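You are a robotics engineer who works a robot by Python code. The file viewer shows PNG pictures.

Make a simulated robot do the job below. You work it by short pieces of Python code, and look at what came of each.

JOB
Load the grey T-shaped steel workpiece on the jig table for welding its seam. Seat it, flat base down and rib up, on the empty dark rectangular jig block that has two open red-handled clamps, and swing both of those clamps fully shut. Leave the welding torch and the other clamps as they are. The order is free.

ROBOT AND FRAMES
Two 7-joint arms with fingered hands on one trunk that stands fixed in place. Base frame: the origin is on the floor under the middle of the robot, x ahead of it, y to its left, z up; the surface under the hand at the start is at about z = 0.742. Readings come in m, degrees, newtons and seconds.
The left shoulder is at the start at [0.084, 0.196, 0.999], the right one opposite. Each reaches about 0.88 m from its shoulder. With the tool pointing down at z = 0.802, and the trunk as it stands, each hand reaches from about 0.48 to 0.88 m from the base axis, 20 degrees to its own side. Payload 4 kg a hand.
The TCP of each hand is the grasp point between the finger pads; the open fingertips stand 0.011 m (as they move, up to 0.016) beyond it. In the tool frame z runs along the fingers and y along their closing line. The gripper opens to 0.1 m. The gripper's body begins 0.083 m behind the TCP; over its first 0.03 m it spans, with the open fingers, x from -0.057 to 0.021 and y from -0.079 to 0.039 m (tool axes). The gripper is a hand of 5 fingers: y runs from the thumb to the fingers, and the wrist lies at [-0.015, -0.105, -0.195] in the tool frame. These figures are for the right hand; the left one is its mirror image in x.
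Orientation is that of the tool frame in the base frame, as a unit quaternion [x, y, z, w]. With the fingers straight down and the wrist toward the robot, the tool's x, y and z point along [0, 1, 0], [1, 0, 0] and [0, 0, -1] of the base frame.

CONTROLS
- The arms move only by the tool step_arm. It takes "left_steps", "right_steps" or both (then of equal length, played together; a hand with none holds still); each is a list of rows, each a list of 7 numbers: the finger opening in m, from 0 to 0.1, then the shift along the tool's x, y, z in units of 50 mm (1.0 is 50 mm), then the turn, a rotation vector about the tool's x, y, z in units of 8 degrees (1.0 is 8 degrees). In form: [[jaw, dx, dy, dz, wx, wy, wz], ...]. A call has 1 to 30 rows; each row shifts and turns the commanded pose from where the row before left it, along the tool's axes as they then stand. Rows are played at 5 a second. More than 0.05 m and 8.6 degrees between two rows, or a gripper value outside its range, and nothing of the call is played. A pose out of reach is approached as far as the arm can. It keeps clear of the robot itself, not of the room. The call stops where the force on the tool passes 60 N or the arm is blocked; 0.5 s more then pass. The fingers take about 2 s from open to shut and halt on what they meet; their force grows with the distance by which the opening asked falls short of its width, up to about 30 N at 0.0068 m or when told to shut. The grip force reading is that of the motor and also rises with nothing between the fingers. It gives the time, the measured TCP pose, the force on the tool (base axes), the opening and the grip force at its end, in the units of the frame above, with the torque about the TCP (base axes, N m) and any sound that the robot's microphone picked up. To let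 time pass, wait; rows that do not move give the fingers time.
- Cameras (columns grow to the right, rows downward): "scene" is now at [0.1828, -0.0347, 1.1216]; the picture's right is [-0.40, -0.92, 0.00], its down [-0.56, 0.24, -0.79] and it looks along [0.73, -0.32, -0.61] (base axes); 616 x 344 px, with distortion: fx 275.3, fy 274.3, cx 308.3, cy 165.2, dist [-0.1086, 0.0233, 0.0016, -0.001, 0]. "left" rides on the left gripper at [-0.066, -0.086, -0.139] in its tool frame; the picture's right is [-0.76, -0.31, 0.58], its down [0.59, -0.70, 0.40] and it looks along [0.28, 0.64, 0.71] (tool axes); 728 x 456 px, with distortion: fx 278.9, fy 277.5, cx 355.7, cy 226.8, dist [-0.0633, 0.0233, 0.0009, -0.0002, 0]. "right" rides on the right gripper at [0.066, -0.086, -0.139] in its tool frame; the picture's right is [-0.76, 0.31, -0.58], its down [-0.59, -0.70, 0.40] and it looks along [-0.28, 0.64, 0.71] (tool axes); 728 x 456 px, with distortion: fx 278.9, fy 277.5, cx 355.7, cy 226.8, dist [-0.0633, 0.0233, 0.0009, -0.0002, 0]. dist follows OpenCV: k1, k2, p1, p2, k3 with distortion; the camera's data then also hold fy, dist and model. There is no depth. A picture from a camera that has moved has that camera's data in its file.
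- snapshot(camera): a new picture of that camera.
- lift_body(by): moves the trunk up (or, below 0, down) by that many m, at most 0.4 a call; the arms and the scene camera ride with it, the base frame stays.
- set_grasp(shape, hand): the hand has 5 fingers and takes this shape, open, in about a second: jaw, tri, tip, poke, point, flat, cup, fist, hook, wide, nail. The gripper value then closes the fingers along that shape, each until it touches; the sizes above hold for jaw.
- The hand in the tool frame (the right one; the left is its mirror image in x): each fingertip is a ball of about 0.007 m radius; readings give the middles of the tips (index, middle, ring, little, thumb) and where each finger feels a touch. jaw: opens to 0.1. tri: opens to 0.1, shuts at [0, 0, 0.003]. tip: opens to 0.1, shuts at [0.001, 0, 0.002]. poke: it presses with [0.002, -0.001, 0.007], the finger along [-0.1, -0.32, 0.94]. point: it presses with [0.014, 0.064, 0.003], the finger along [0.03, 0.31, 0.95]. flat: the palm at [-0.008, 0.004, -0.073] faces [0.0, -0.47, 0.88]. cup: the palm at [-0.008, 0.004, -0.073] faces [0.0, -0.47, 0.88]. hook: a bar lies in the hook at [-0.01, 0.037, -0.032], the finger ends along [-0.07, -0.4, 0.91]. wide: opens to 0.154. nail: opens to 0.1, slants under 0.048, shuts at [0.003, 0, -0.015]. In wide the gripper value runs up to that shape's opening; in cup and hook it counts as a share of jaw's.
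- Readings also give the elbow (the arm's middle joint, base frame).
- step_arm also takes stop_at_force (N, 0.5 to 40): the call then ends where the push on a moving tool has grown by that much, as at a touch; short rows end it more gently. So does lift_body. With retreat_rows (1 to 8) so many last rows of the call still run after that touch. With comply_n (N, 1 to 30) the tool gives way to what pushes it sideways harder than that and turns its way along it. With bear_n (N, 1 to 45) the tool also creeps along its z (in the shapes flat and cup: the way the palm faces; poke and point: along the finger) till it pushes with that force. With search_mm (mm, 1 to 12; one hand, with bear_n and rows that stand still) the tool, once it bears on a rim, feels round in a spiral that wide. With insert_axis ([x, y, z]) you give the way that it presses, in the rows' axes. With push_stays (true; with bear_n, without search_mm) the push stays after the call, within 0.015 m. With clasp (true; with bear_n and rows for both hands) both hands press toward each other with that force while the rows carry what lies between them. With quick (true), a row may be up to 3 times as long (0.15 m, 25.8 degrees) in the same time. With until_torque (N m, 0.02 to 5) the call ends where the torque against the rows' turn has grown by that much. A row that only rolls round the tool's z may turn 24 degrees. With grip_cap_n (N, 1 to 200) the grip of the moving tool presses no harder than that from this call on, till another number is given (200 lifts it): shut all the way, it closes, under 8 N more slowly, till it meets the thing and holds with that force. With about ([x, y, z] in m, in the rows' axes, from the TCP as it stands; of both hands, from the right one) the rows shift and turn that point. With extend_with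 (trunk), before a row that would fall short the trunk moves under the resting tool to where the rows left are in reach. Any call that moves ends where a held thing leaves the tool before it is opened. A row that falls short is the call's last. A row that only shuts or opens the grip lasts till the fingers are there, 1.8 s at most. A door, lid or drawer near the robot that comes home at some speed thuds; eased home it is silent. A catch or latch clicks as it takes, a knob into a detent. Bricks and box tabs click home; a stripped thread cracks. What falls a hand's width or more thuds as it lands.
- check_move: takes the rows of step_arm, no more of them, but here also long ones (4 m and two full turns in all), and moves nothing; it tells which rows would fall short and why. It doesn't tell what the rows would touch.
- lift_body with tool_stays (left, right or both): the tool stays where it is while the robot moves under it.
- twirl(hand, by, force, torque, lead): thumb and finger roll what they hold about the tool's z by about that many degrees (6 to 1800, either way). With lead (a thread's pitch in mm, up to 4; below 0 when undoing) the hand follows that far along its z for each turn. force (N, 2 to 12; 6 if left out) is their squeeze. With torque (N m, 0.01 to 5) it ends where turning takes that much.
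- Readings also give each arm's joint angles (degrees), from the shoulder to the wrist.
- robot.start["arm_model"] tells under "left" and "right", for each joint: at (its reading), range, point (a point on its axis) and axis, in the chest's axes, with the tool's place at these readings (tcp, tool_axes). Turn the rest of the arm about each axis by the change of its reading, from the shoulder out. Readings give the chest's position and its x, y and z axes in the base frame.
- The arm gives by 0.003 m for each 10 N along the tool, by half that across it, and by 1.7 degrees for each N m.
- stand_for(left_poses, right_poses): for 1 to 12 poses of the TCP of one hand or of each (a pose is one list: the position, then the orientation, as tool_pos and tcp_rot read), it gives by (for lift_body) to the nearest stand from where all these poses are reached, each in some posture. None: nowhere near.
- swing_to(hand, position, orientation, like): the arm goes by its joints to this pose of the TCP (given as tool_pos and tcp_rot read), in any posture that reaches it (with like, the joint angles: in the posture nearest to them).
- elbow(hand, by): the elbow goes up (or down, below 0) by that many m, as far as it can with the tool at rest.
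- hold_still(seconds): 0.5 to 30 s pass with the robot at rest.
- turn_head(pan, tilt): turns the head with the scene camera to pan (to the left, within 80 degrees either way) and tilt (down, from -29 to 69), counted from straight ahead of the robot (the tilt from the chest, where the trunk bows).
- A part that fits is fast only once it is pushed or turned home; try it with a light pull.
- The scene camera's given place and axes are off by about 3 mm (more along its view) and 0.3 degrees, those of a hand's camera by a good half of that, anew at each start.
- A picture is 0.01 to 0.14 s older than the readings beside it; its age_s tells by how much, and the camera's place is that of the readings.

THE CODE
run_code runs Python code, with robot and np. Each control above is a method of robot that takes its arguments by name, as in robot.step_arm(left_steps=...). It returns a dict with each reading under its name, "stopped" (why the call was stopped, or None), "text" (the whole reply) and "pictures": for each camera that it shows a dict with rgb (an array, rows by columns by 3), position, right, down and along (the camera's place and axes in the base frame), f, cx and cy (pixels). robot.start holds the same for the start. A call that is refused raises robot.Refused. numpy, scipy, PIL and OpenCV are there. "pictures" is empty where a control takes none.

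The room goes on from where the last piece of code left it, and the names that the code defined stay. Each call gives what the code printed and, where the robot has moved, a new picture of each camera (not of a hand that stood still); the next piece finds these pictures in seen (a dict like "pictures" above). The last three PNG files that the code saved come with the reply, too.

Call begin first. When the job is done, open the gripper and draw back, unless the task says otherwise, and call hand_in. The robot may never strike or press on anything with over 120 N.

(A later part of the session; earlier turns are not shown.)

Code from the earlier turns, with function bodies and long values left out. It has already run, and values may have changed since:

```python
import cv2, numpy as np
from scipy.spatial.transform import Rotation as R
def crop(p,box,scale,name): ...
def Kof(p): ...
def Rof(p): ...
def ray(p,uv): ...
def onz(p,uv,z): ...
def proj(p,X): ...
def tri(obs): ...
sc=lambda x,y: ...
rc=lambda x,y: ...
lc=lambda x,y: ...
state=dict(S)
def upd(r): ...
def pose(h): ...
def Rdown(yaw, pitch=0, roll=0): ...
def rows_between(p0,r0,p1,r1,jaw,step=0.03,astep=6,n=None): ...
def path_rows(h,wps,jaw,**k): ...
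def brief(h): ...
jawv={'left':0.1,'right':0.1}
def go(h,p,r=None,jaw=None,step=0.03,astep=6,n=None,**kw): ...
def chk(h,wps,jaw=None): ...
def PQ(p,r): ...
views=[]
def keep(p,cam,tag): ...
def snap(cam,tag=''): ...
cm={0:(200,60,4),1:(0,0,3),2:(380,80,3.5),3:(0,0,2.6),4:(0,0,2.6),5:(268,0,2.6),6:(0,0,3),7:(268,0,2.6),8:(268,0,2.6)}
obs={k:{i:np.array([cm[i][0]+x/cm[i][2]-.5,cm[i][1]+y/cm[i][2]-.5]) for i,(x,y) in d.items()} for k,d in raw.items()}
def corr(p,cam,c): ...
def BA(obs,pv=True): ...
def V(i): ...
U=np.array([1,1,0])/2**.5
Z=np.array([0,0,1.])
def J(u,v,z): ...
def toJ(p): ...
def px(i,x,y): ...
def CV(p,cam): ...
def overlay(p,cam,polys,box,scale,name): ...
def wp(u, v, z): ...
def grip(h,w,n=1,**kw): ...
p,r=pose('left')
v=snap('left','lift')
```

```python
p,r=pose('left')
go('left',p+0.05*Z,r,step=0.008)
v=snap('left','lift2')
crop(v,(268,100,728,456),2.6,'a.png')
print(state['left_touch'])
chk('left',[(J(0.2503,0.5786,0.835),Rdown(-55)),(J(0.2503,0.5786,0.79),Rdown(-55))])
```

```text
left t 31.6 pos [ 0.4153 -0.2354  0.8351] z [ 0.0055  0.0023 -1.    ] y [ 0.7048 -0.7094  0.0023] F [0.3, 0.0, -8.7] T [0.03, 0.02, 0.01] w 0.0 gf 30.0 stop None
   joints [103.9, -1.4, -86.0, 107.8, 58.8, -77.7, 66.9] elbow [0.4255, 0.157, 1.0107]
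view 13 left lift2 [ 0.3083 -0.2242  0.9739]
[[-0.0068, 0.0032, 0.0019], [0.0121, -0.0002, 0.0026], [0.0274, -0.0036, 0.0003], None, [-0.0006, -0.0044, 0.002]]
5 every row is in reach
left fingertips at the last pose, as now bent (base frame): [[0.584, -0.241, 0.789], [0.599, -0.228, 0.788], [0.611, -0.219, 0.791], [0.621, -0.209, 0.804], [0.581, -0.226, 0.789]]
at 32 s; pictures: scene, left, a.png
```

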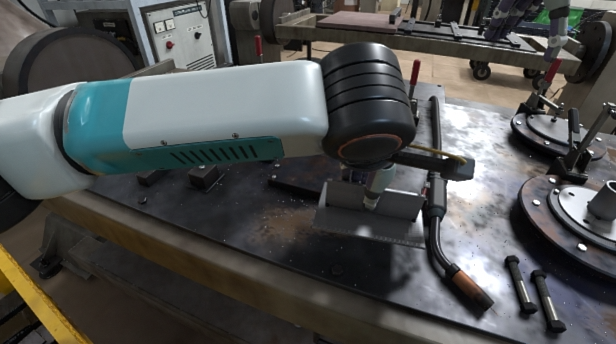

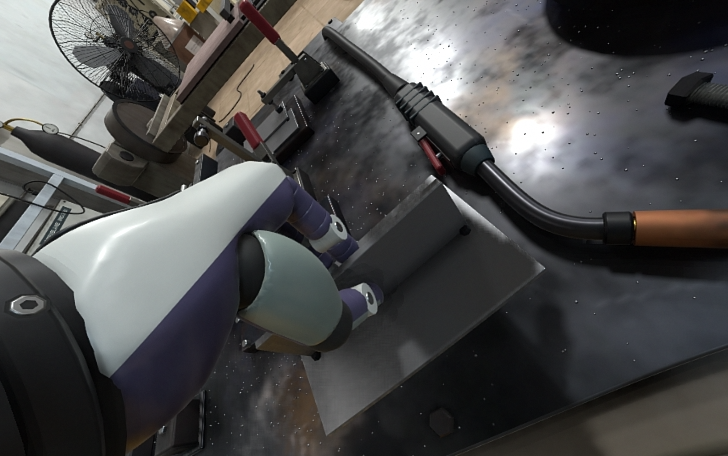

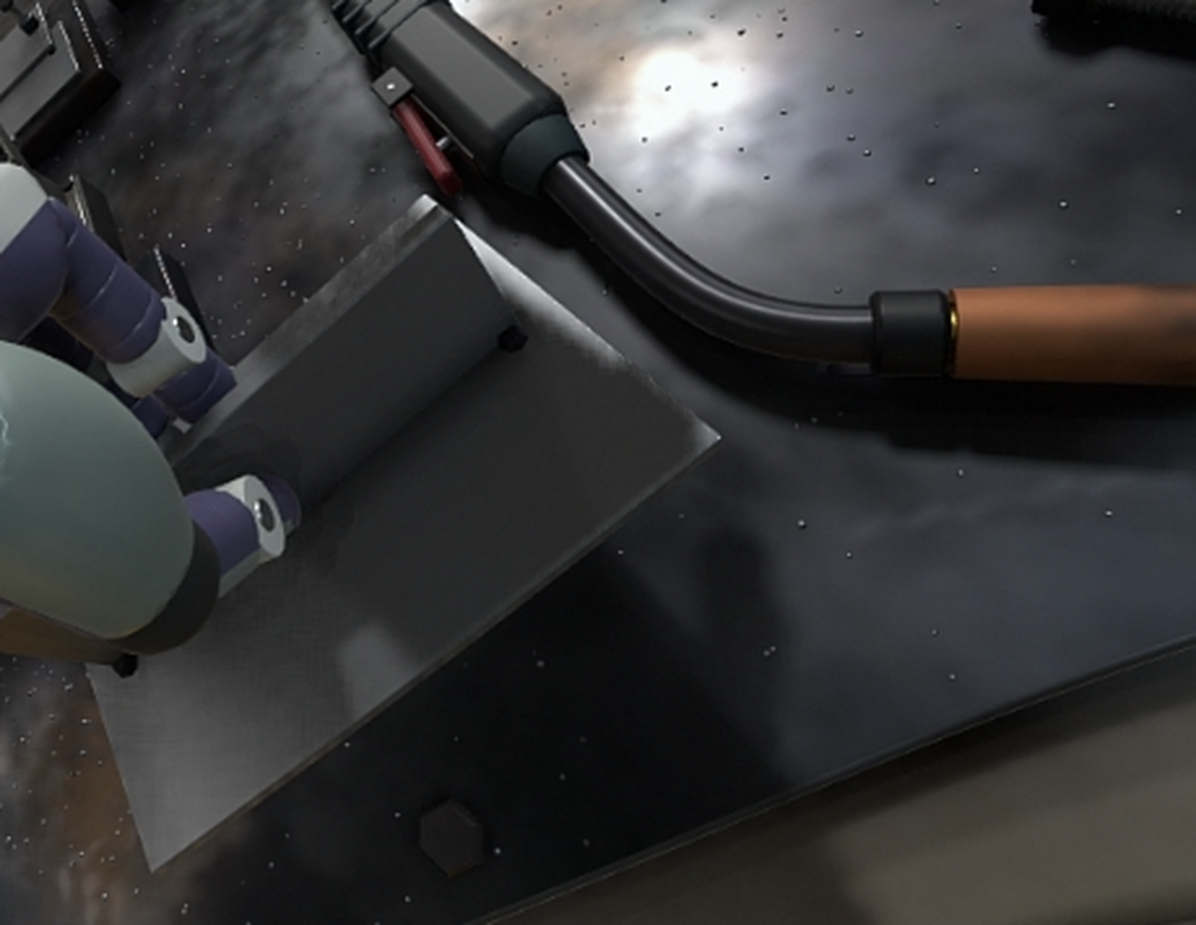

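```python
go('left',J(0.2503,0.5786,0.835),Rdown(-55),step=0.012,astep=2,stop_at_force=10)
print(state['left_touch'])
c=chk('right',[([0.50,-0.46,0.90],Rdown(10))])
v=snap('left','over')
crop(v,(268,100,728,456),2.6,'a.png')
```

```text
left t 39.2 pos [ 0.5872 -0.2316  0.8325] z [-0.0013 -0.0025 -1.    ] y [ 0.5811 -0.8138  0.0013] F [0.0, 0.0, -7.9] T [0.0, -0.04, 0.0] w 0.0 gf 30.0 stop None
   joints [100.7, -1.1, -83.0, 74.0, 73.0, -61.5, 23.0] elbow [0.4273, 0.1596, 0.9979]
[[-0.0051, 0.0016, 0.002], [0.0111, 0.001, 0.0031], [0.0271, -0.0018, 0.0013], [0.0402, -0.0036, -0.0129], [0.0007, -0.0036, 0.0026]]
3 every row is in reach
right fingertips at the last pose, as now bent (base frame): [[0.553, -0.442, 0.899], [0.558, -0.458, 0.895], [0.561, -0.475, 0.899], [0.56, -0.49, 0.919], [0.443, -0.467, 0.895]]
view 14 left over [ 0.4842 -0.1999  0.9732]
at 39 s; pictures: scene, left, a.png
```

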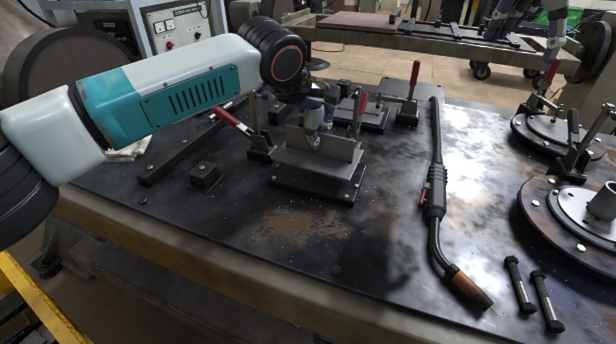

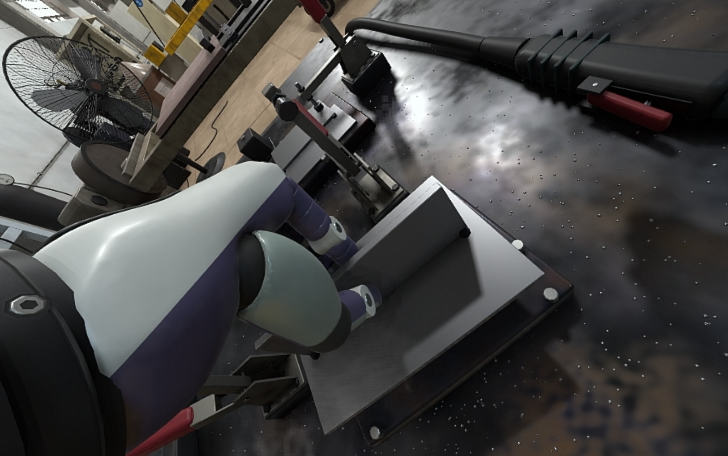

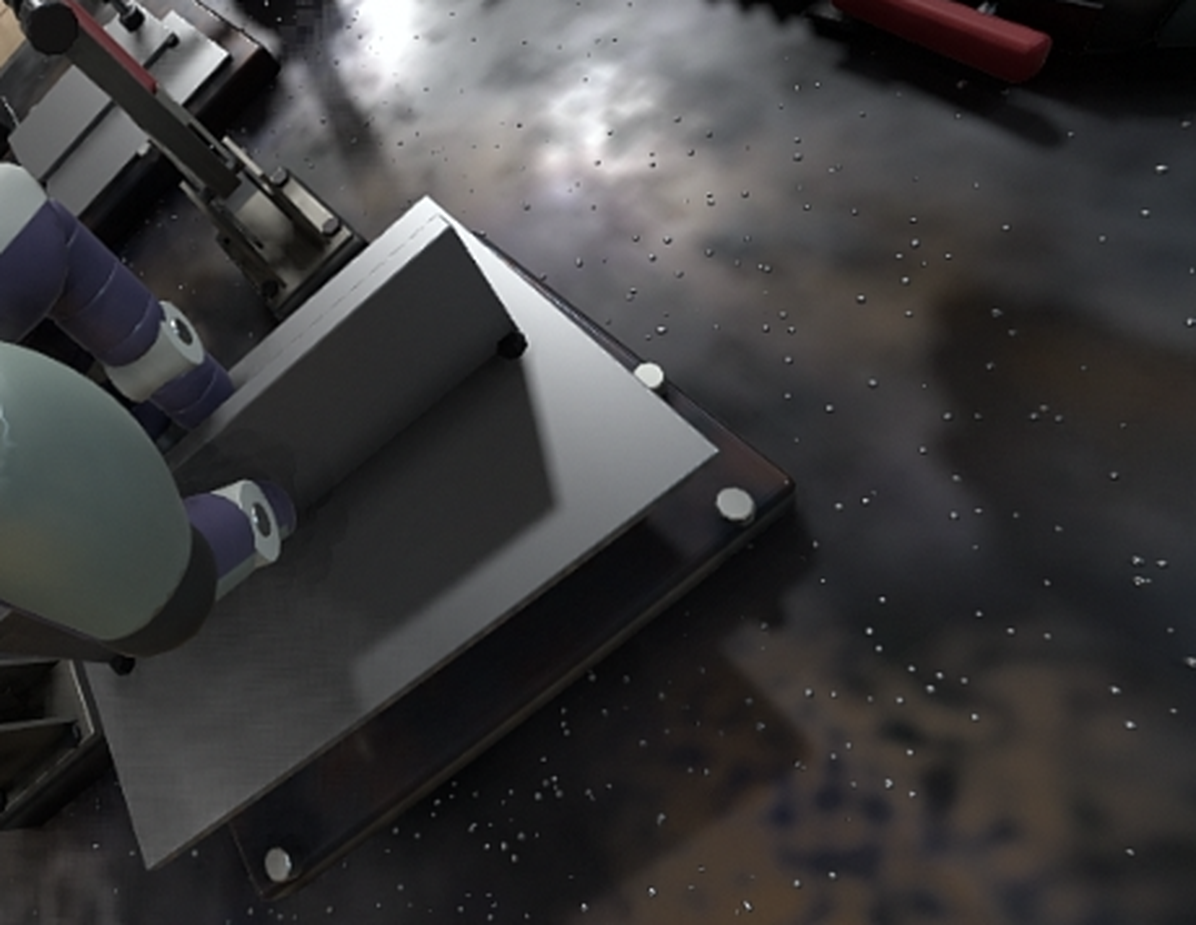

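```python
go('right',[0.50,-0.44,0.90],Rdown(15),stop_at_force=8,step=0.02)
v=snap('right','over_r')
crop(v,(130,0,430,300),4,'a.png')
v2=snap('scene','over_s')
crop(v2,(230,90,400,220),7,'b.png')
v3=snap('left','over_l')
crop(v3,(268,150,608,456),3.5,'c.png')
```

```text
right t 46.0 pos [ 0.5014 -0.4372  0.8982] z [ 0.0056  0.0007 -1.    ] y [0.9661 0.258  0.0056] F [0.0, -0.4, -0.2] T [-0.02, -0.02, -0.03] w 0.0999 gf 0.1 stop None
   joints [38.4, 98.8, -17.1, 108.6, 99.7, -58.9, 1.1] elbow [0.0922, -0.5352, 1.0542]
view 15 right over_r [ 0.4016 -0.3965  1.0375]
view 16 scene over_s [ 0.1825 -0.0351  1.1241]
view 17 left over_l [ 0.4842 -0.1997  0.9732]
at 46 s; pictures: scene, right, a.png, b.png, c.png
```

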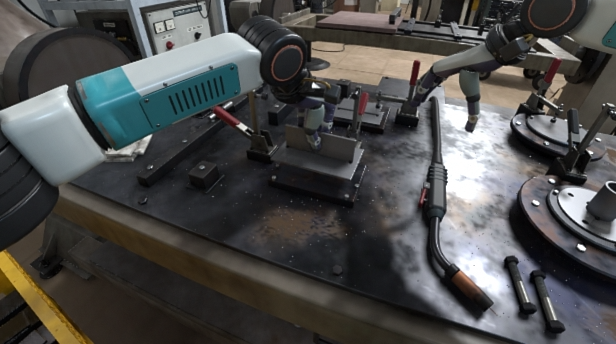

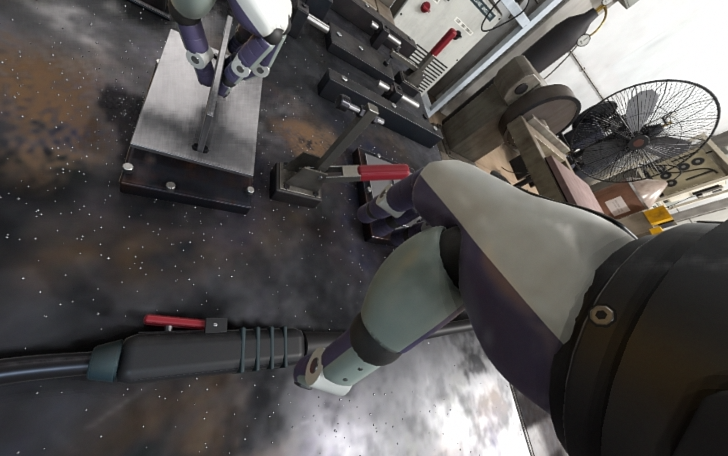

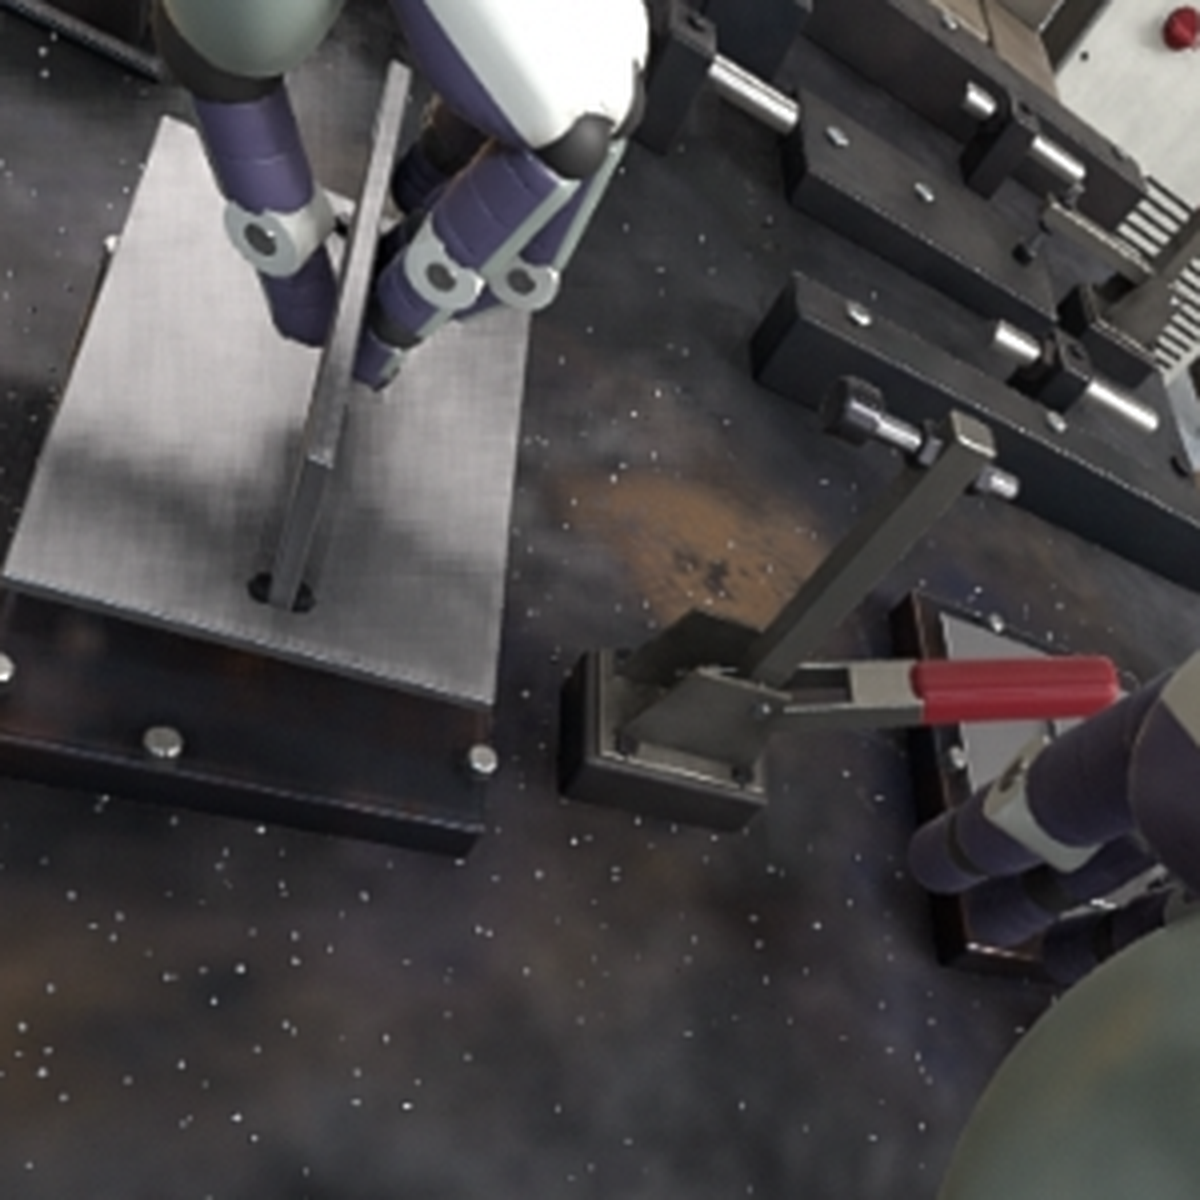

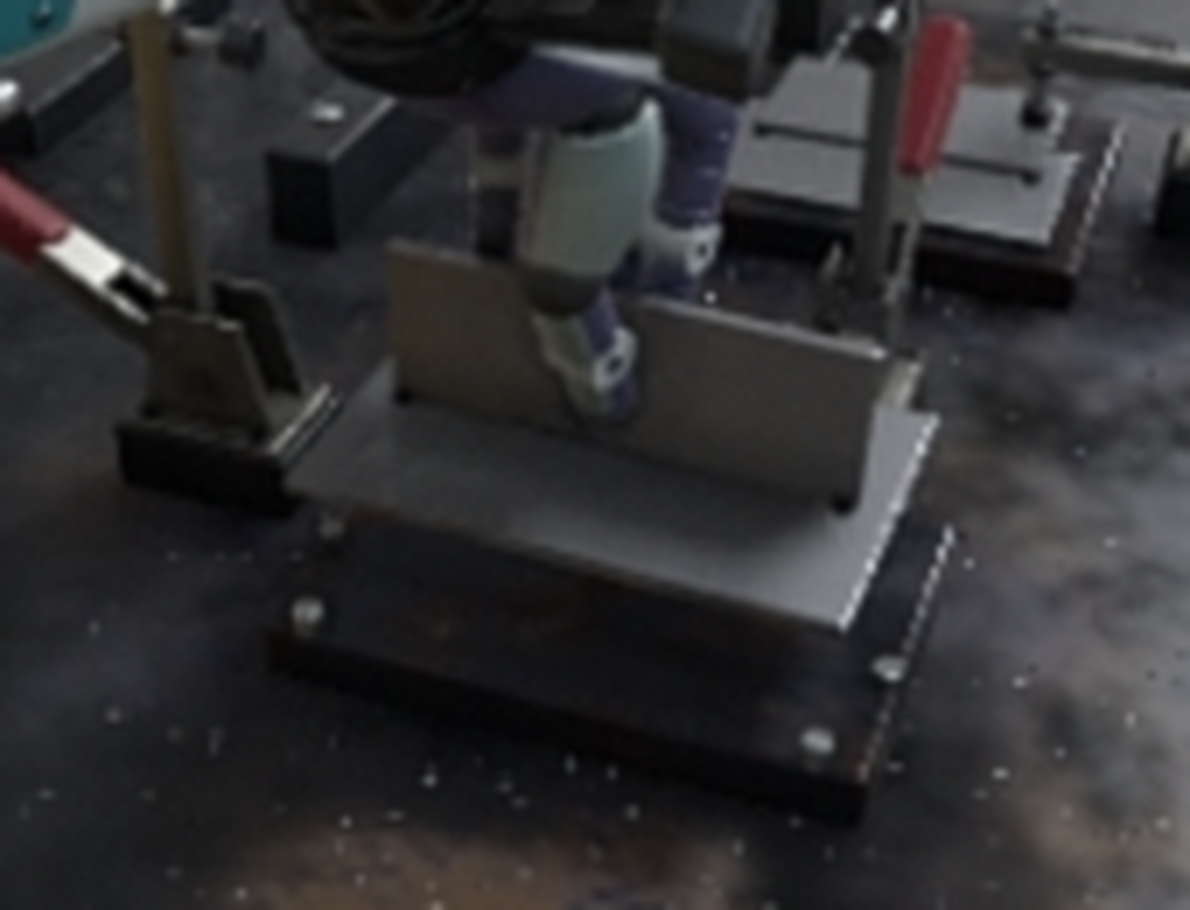

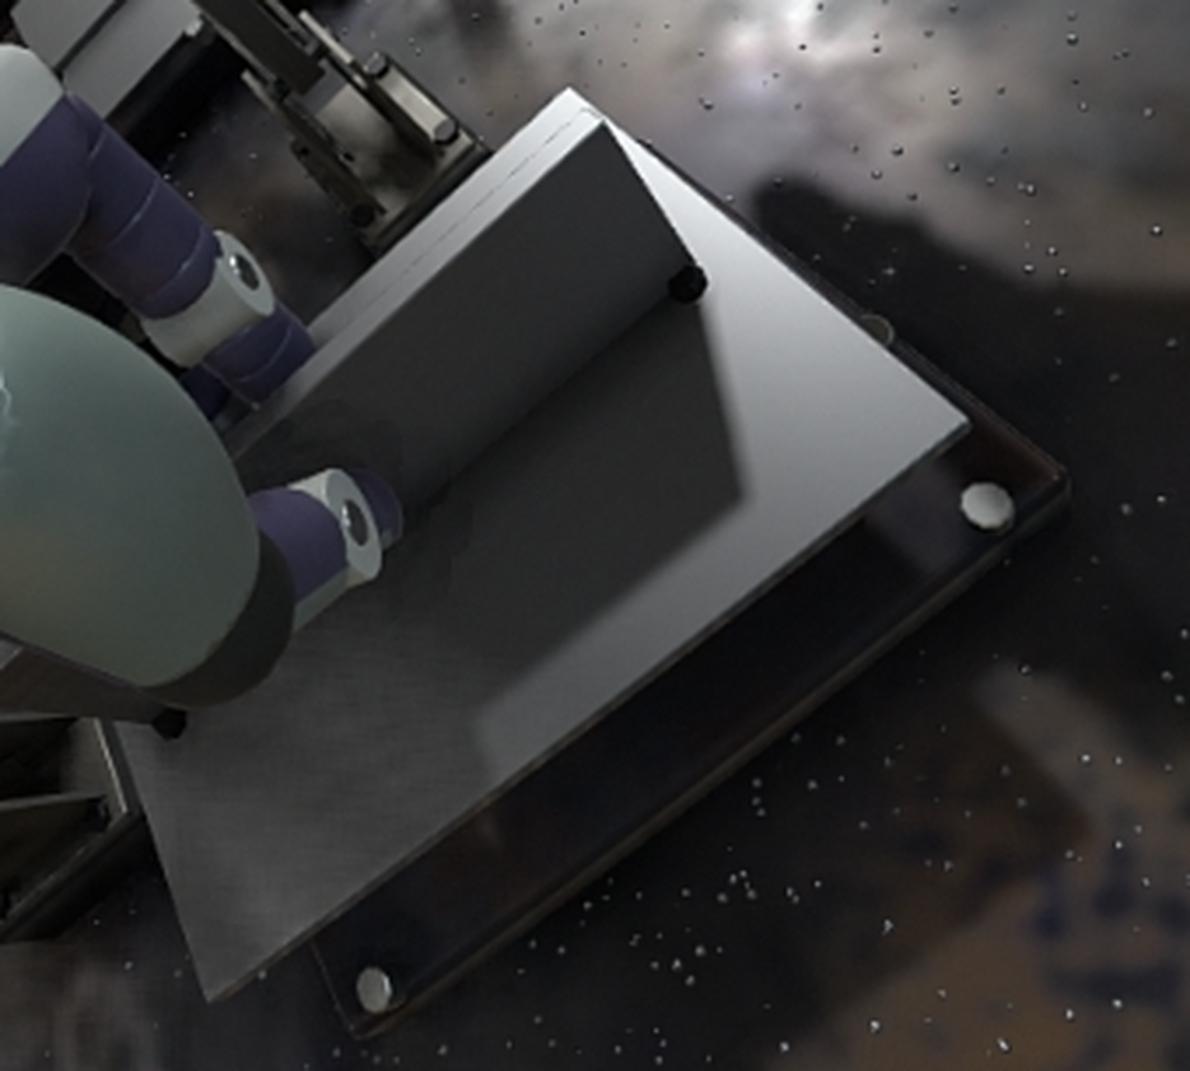

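```python
cm.update({15:(130,0,4),16:(230,90,7),17:(268,150,3.5),9:(268,100,2.6)})
def addobs(i,d):
    for k,(x,y) in d.items(): obs.setdefault(k,{})[i]=px(i,x,y)
addobs(15,{'pR':(163,741),'pBR':(482,758),'b1':(859,315),'b2':(1056,421)})
obs['trig'][15]=np.array([215.5,324.5]); obs['pFR'][15]=np.array([128.3,166.3])
addobs(16,{'pFL':(307,610),'pR':(888,667),'pFR':(817,740),'b1':(325,110)})
addobs(17,{'pFL':(373,988),'pFR':(986,506)})
addobs(9,{'wFL':(127,830),'wFR':(741,497),'trig':(259,18),'ribR':(459,229)})
del obs['wBR'][7]; obs['wBR'][7]=px(7,1183,247); del obs['wBR']
addobs(15,{'hFL':(165,117),'hFR':(3,575),'hBR':(494,704),'hribR':(320,460),'hribL':(400,64)})
addobs(16,{'hFL':(283,487),'hFR':(842,627),'hBR':(937,415),'hribR':(886,352),'hribL':(392,243)})
addobs(17,{'hFL':(210,1001),'hFR':(968,420),'hBR':(570,88),'hribR':(597,114)})
for k in ['hFL','hFR','hBR','hribR','hribL']: obs['q'+k[1:]]=obs.pop(k)
C,E,X=BA(obs)
for i in E: print(i,np.round(E[i][:3]*1000,1),np.round(np.degrees(E[i][3:]),2))
for k in X:
    if k[0] in 'pqwr': print(k,toJ(X[k]),{i:float(np.round(np.linalg.norm(proj(V(i),X[k])[0]-uv),1)) for i,uv in obs[k].items()})
print(toJ(pose('left')[0]))
```

```text
cost 61.38791785452767 432
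scene [-1.5099 -4.5574  5.395 ] [-0.4886  0.0453  0.242 ]
left [-0.1444 -0.2092  3.2743] [-0.094  -0.1159 -0.1821]
right [ 0.2105  1.4421 -4.4537] [ 0.0742 -0.1162  0.033 ]
0 [ 0. -0. -0.] [-0.01 -0.   -0.  ]
1 [ 0.1  0.  -0. ] [ 0.02 -0.02  0.02]
2 [-0.1 -0.3  0.1] [ 0.15 -0.05 -0.02]
3 [ 0.1 -0.2 -0. ] [0.06 0.01 0.05]
4 [0.1 0.2 0. ] [-0.04  0.02 -0.07]
5 [-0.1 -0.1  0.1] [-0.05 -0.01 -0.07]
6 [ 0.1  0.1 -0.1] [-0. -0. -0.]
7 [ 0.2  0.9 -0.1] [-0.05  0.05  0.11]
8 [0.2 0.3 0.1] [-0.08  0.04 -0.01]
9 [-0.2  0.  -0. ] [ 0.03 -0.07  0.02]
15 [-0.3 -0.   0. ] [-0.02 -0.02  0.  ]
16 [-0.  -0.   0.1] [-0.01  0.    0.02]
17 [ 0.  -0.3 -0.2] [ 0.03  0.01 -0.04]
pFL [0.3255 0.5238 0.7702] {0: 0.1, 1: 0.5, 2: 0.2, 4: 0.4, 5: 0.5, 7: 0.2, 8: 0.3, 16: 0.2, 17: 0.2}
pL [0.3362 0.5593 0.7693] {0: 0.2, 1: 0.2, 2: 0.3, 4: 0.3, 5: 0.3, 6: 0.2, 7: 0.1, 8: 0.3}
pBL [0.281  0.6344 0.7698] {0: 0.1, 1: 0.3, 2: 0.2, 3: 0.0, 4: 0.1, 5: 0.2, 6: 0.2, 7: 0.2, 8: 0.2}
pBR [0.1815 0.6345 0.7696] {0: 0.3, 1: 0.1, 3: 0.2, 4: 0.3, 5: 0.1, 6: 0.3, 7: 0.3, 8: 0.3, 15: 0.3}
pR [0.1659 0.5593 0.7699] {0: 0.2, 1: 0.5, 3: 0.1, 4: 0.3, 5: 0.2, 6: 0.2, 7: 0.1, 8: 0.2, 15: 0.3, 16: 0.2}
pFR [0.1762 0.5241 0.7696] {0: 0.3, 1: 0.1, 3: 0.2, 4: 0.2, 5: 0.2, 6: 0.1, 7: 0.0, 8: 0.3, 15: 0.5, 16: 0.2, 17: 0.1}
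wBL [0.1808 0.5089 0.7476] {1: 0.3, 3: 0.2, 4: 0.3, 5: 0.3, 6: 0.4, 7: 0.3, 8: 0.4}
wFL [0.1803 0.4102 0.7471] {0: 0.4, 4: 0.3, 5: 0.2, 7: 0.0, 9: 0.1}
wFR [0.022  0.4105 0.7474] {0: 0.5, 4: 0.2, 5: 0.3, 9: 0.4}
ribL [0.1706 0.46   0.797 ] {0: 0.3, 1: 0.4, 3: 0.8, 4: 0.6, 5: 1.4, 7: 0.8, 8: 0.4}
ribR [0.0327 0.4601 0.7986] {0: 0.2, 1: 0.2, 4: 0.4, 5: 0.4, 9: 0.3}
qFL [0.3327 0.53   0.8099] {15: 0.3, 16: 1.0, 17: 0.1}
qFR [0.1734 0.5268 0.8083] {15: 0.1, 16: 0.3, 17: 0.1}
qBR [0.1715 0.6258 0.8091] {15: 0.0, 16: 0.4, 17: 0.1}
qribR [0.1813 0.5756 0.8592] {15: 0.2, 16: 1.0, 17: 0.1}
qribL [0.3191 0.5779 0.862 ] {15: 0.0, 16: 0.1}
[0.2517 0.5788 0.8326]
at 46 s; pictures: none, as the robot has not moved
```

```python
p,r=pose('left')
r1=R.from_euler('z',1.1,degrees=True)*r
go('left',J(0.2507,0.5801,0.803),r1,step=0.005,stop_at_force=4)
print(toJ(pose('left')[0]),state['left_touch'])
def look3():
    v=snap('right'); crop(v,(110,20,310,240),5.5,'a.png'); cm[len(views)-1]=(110,20,5.5)
    v2=snap('scene'); crop(v2,(240,110,400,220),7,'b.png'); cm[len(views)-1]=(240,110,7)
    v3=snap('left'); crop(v3,(268,150,608,456),3.5,'c.png'); cm[len(views)-1]=(268,150,3.5)
look3()
```

```text
left t 48.6 pos [ 0.5876 -0.2337  0.8058] z [-0.0032 -0.0032 -1.    ] y [ 0.5944 -0.8042  0.0006] F [0.4, 0.0, -9.3] T [0.0, -0.01, 0.04] w 0.0 gf 30.1 stop None
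   joints [99.5, -1.1, -85.1, 74.5, 70.9, -59.7, 25.4] elbow [0.4264, 0.1563, 0.9794]
[0.2502 0.5807 0.8058] [[-0.0064, 0.0016, 0.0015], [0.0113, -0.0014, 0.0039], [0.027, -0.003, 0.0009], None, [0.0003, -0.004, 0.0011]]
view 18 right  [ 0.4004 -0.3967  1.036 ]
view 19 scene  [ 0.1845 -0.0353  1.119 ]
view 20 left  [ 0.4839 -0.2038  0.9443]
at 49 s; pictures: scene, left, a.png, b.png, c.png
```

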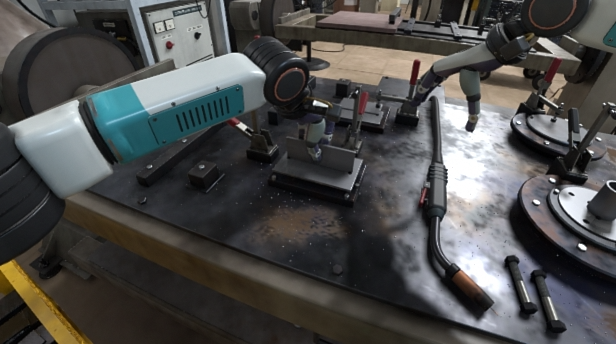

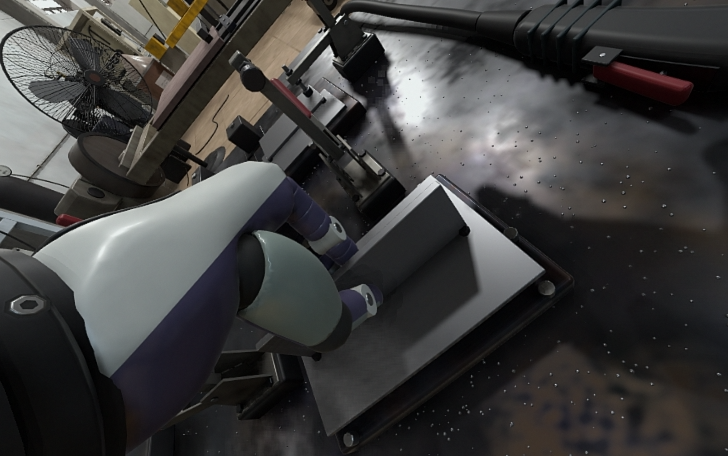

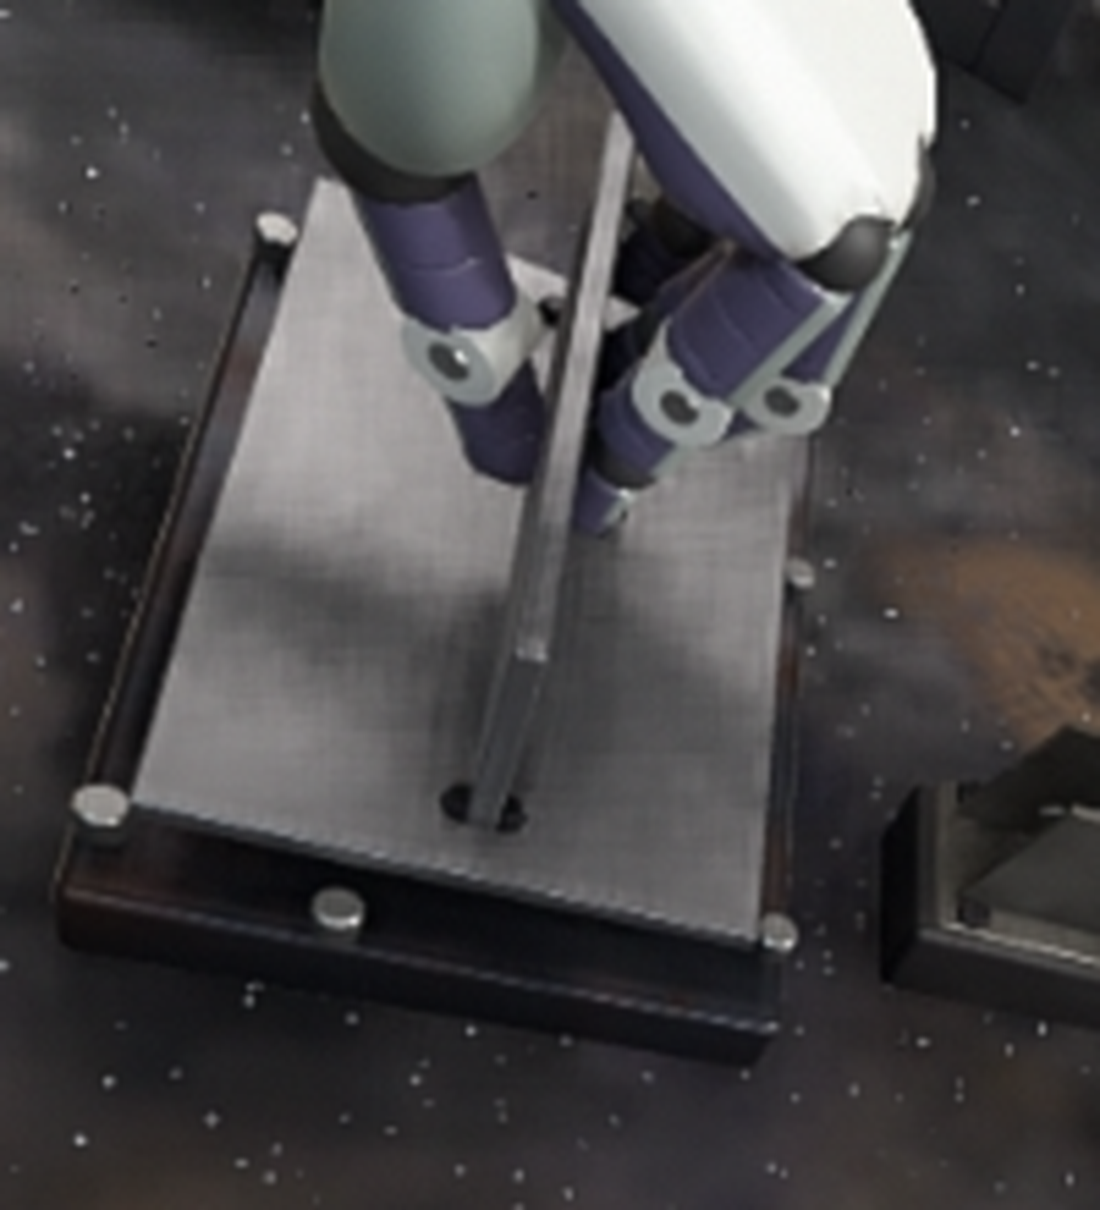

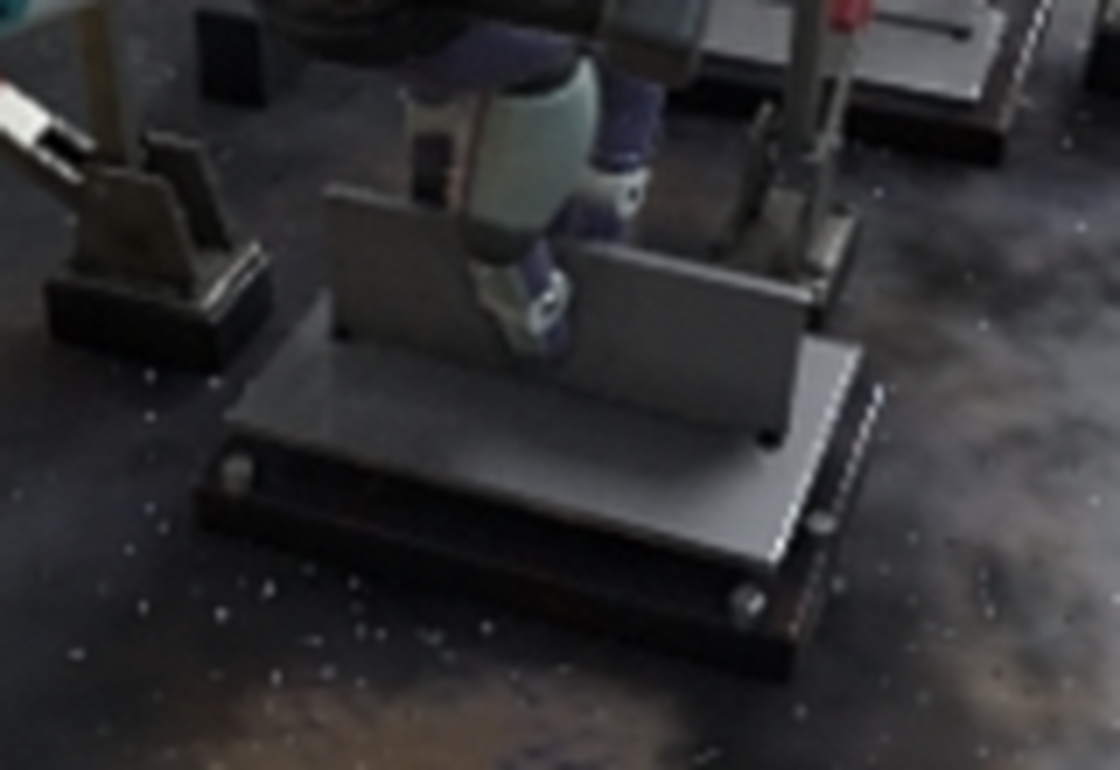

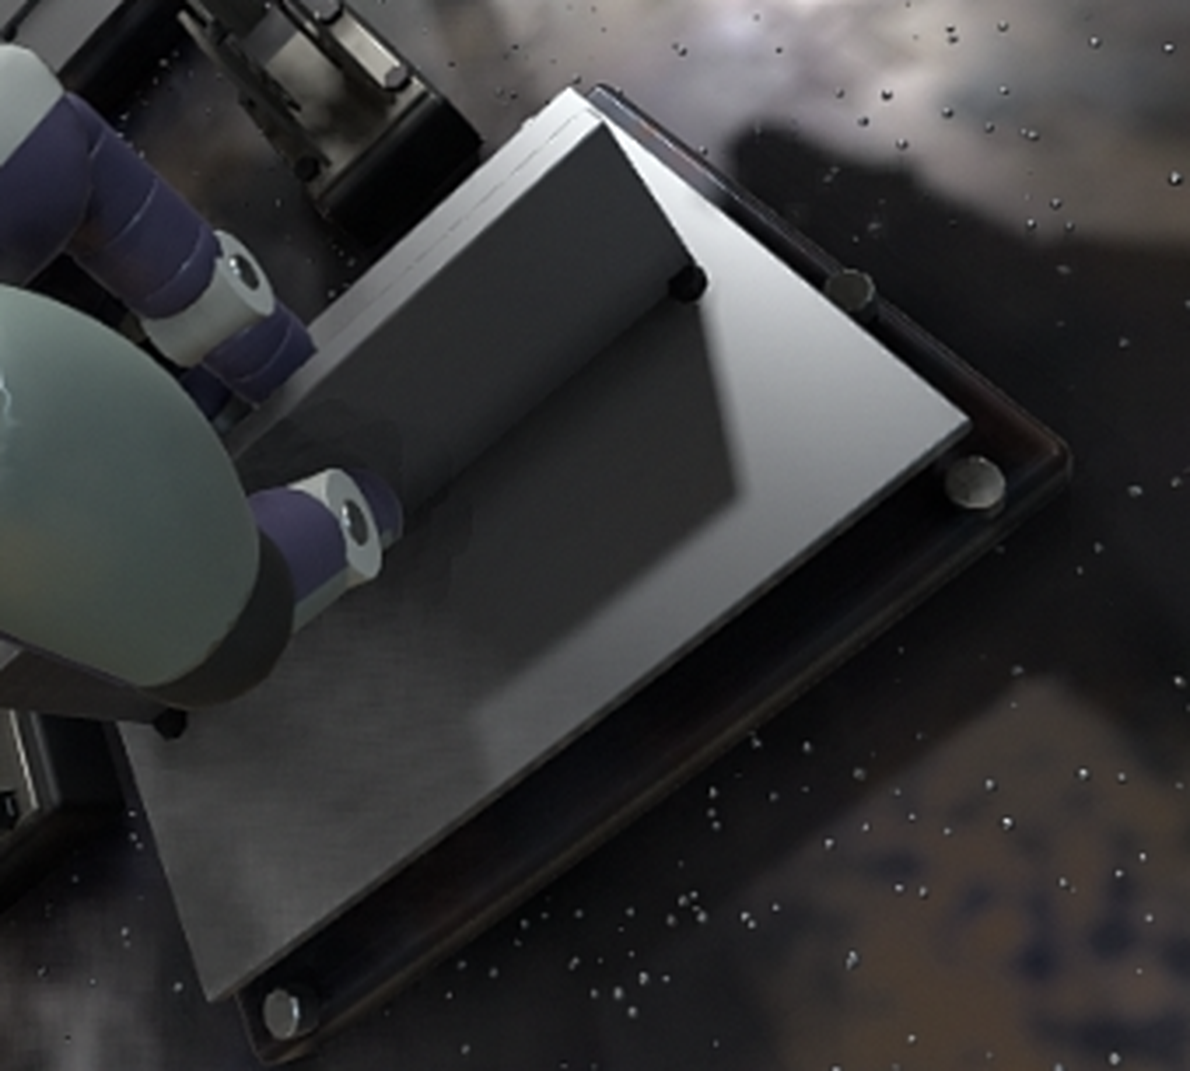

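```python
addobs(18,{'pFL':(276,229),'pFR':(101,803),'pR':(338,908),'pBR':(779,932),'pBL':(800,572),'sFL':(318,178),'sFR':(133,800),'sBR':(757,940),'sribR':(532,654)})
addobs(19,{'pFR':(748,601),'pR':(820,522),'sFL':(224,415),'sFR':(773,563),'sBR':(861,346),'sribR':(810,298)})
addobs(20,{'pFL':(282,1013),'pFR':(974,482),'pR':(850,290),'sFL':(210,1001),'sFR':(969,420),'sBR':(570,88),'sribR':(597,114)})
C,E,X=BA(obs)
for i in (18,19,20): print(i,np.round(E[i][:3]*1000,1),np.round(np.degrees(E[i][3:]),2))
for k in X:
    if k[0] in 'ps': print(k,toJ(X[k]),{i:float(np.round(np.linalg.norm(proj(V(i),X[k])[0]-uv),1)) for i,uv in obs[k].items() if i>14})
print('centre',toJ((X['sFL']+X['sBR'])/2),'nest',toJ((X['pL']+X['pR'])/2)[0],toJ((X['pFL']+X['pFR']+X['pBL']+X['pBR'])/4)[1])
```

```text
cost 71.04534857358203 494
scene [-1.3911 -5.0777  5.7487] [-0.5279  0.0653  0.1778]
left [-0.1925 -0.3076  3.4839] [-0.1004 -0.0835 -0.1948]
right [ 0.1213  1.4801 -4.2128] [ 0.0635 -0.0886  0.0354]
18 [-0.1 -0.2  0.1] [0.07 0.02 0.03]
19 [ 0.1 -0.2  0. ] [ 0.08  0.03 -0.02]
20 [-0.2  0.  -0.3] [-0.   -0.    0.01]
pFL [0.3256 0.524  0.7695] {16: 0.1, 17: 0.3, 18: 0.3, 20: 0.1}
pL [0.3363 0.5597 0.7687] {}
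pBL [0.281  0.6349 0.7691] {18: 0.2}
pBR [0.1814 0.635  0.769 ] {15: 0.3, 18: 0.4}
pR [0.1658 0.5596 0.7694] {15: 0.3, 16: 0.1, 18: 0.5, 19: 0.1, 20: 0.0}
pFR [0.1761 0.5243 0.7692] {15: 0.6, 16: 0.3, 17: 0.1, 18: 0.4, 19: 0.5, 20: 0.4}
sFL [0.3301 0.5296 0.7816] {18: 0.1, 19: 0.3, 20: 0.1}
sFR [0.1714 0.5291 0.7793] {18: 0.1, 19: 0.3, 20: 0.1}
sBR [0.1711 0.6283 0.7794] {18: 0.0, 19: 0.5, 20: 0.1}
sribR [0.1802 0.578  0.83  ] {18: 0.6, 19: 0.7, 20: 0.1}
centre [0.2506 0.579  0.7805] nest 0.251051959163947 0.5795399724526803
at 49 s; pictures: none, as the robot has not moved
```

```python
p,r=pose('left')
go('left',p+J(0.0004,0.0003,-0.020),r,step=0.0015,stop_at_force=7)
print(toJ(pose('left')[0]),state['left_touch'])
look3()
```

```text
left t 51.5 pos [ 0.5874 -0.2326  0.7947] z [-0.0051 -0.0038 -1.    ] y [ 0.5929 -0.8053  0.    ] F [1.9, -1.1, -5.2] T [-0.04, 0.04, -0.05] w 0.0 gf 29.7 stop stopped in row 12 (left hand): the force on the tool changed by as much as was asked; the commanded pose now lies on the row's line, as far along as the tool got
   joints [98.4, -1.1, -85.4, 74.4, 70.1, -59.1, 25.3] elbow [0.4275, 0.1617, 0.9748]
[0.2509 0.5798 0.7947] [[-0.0058, 0.0024, 0.0018], [0.0091, -0.0005, 0.0036], [0.0266, -0.0031, 0.0009], [0.041, -0.0039, -0.013], [0.0002, -0.0038, 0.0013]]
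view 21 right  [ 0.4009 -0.3954  1.0367]
view 22 scene  [ 0.1843 -0.035   1.1191]
view 23 left  [ 0.4845 -0.2027  0.9347]
at 52 s; pictures: scene, left, a.png, b.png, c.png
```

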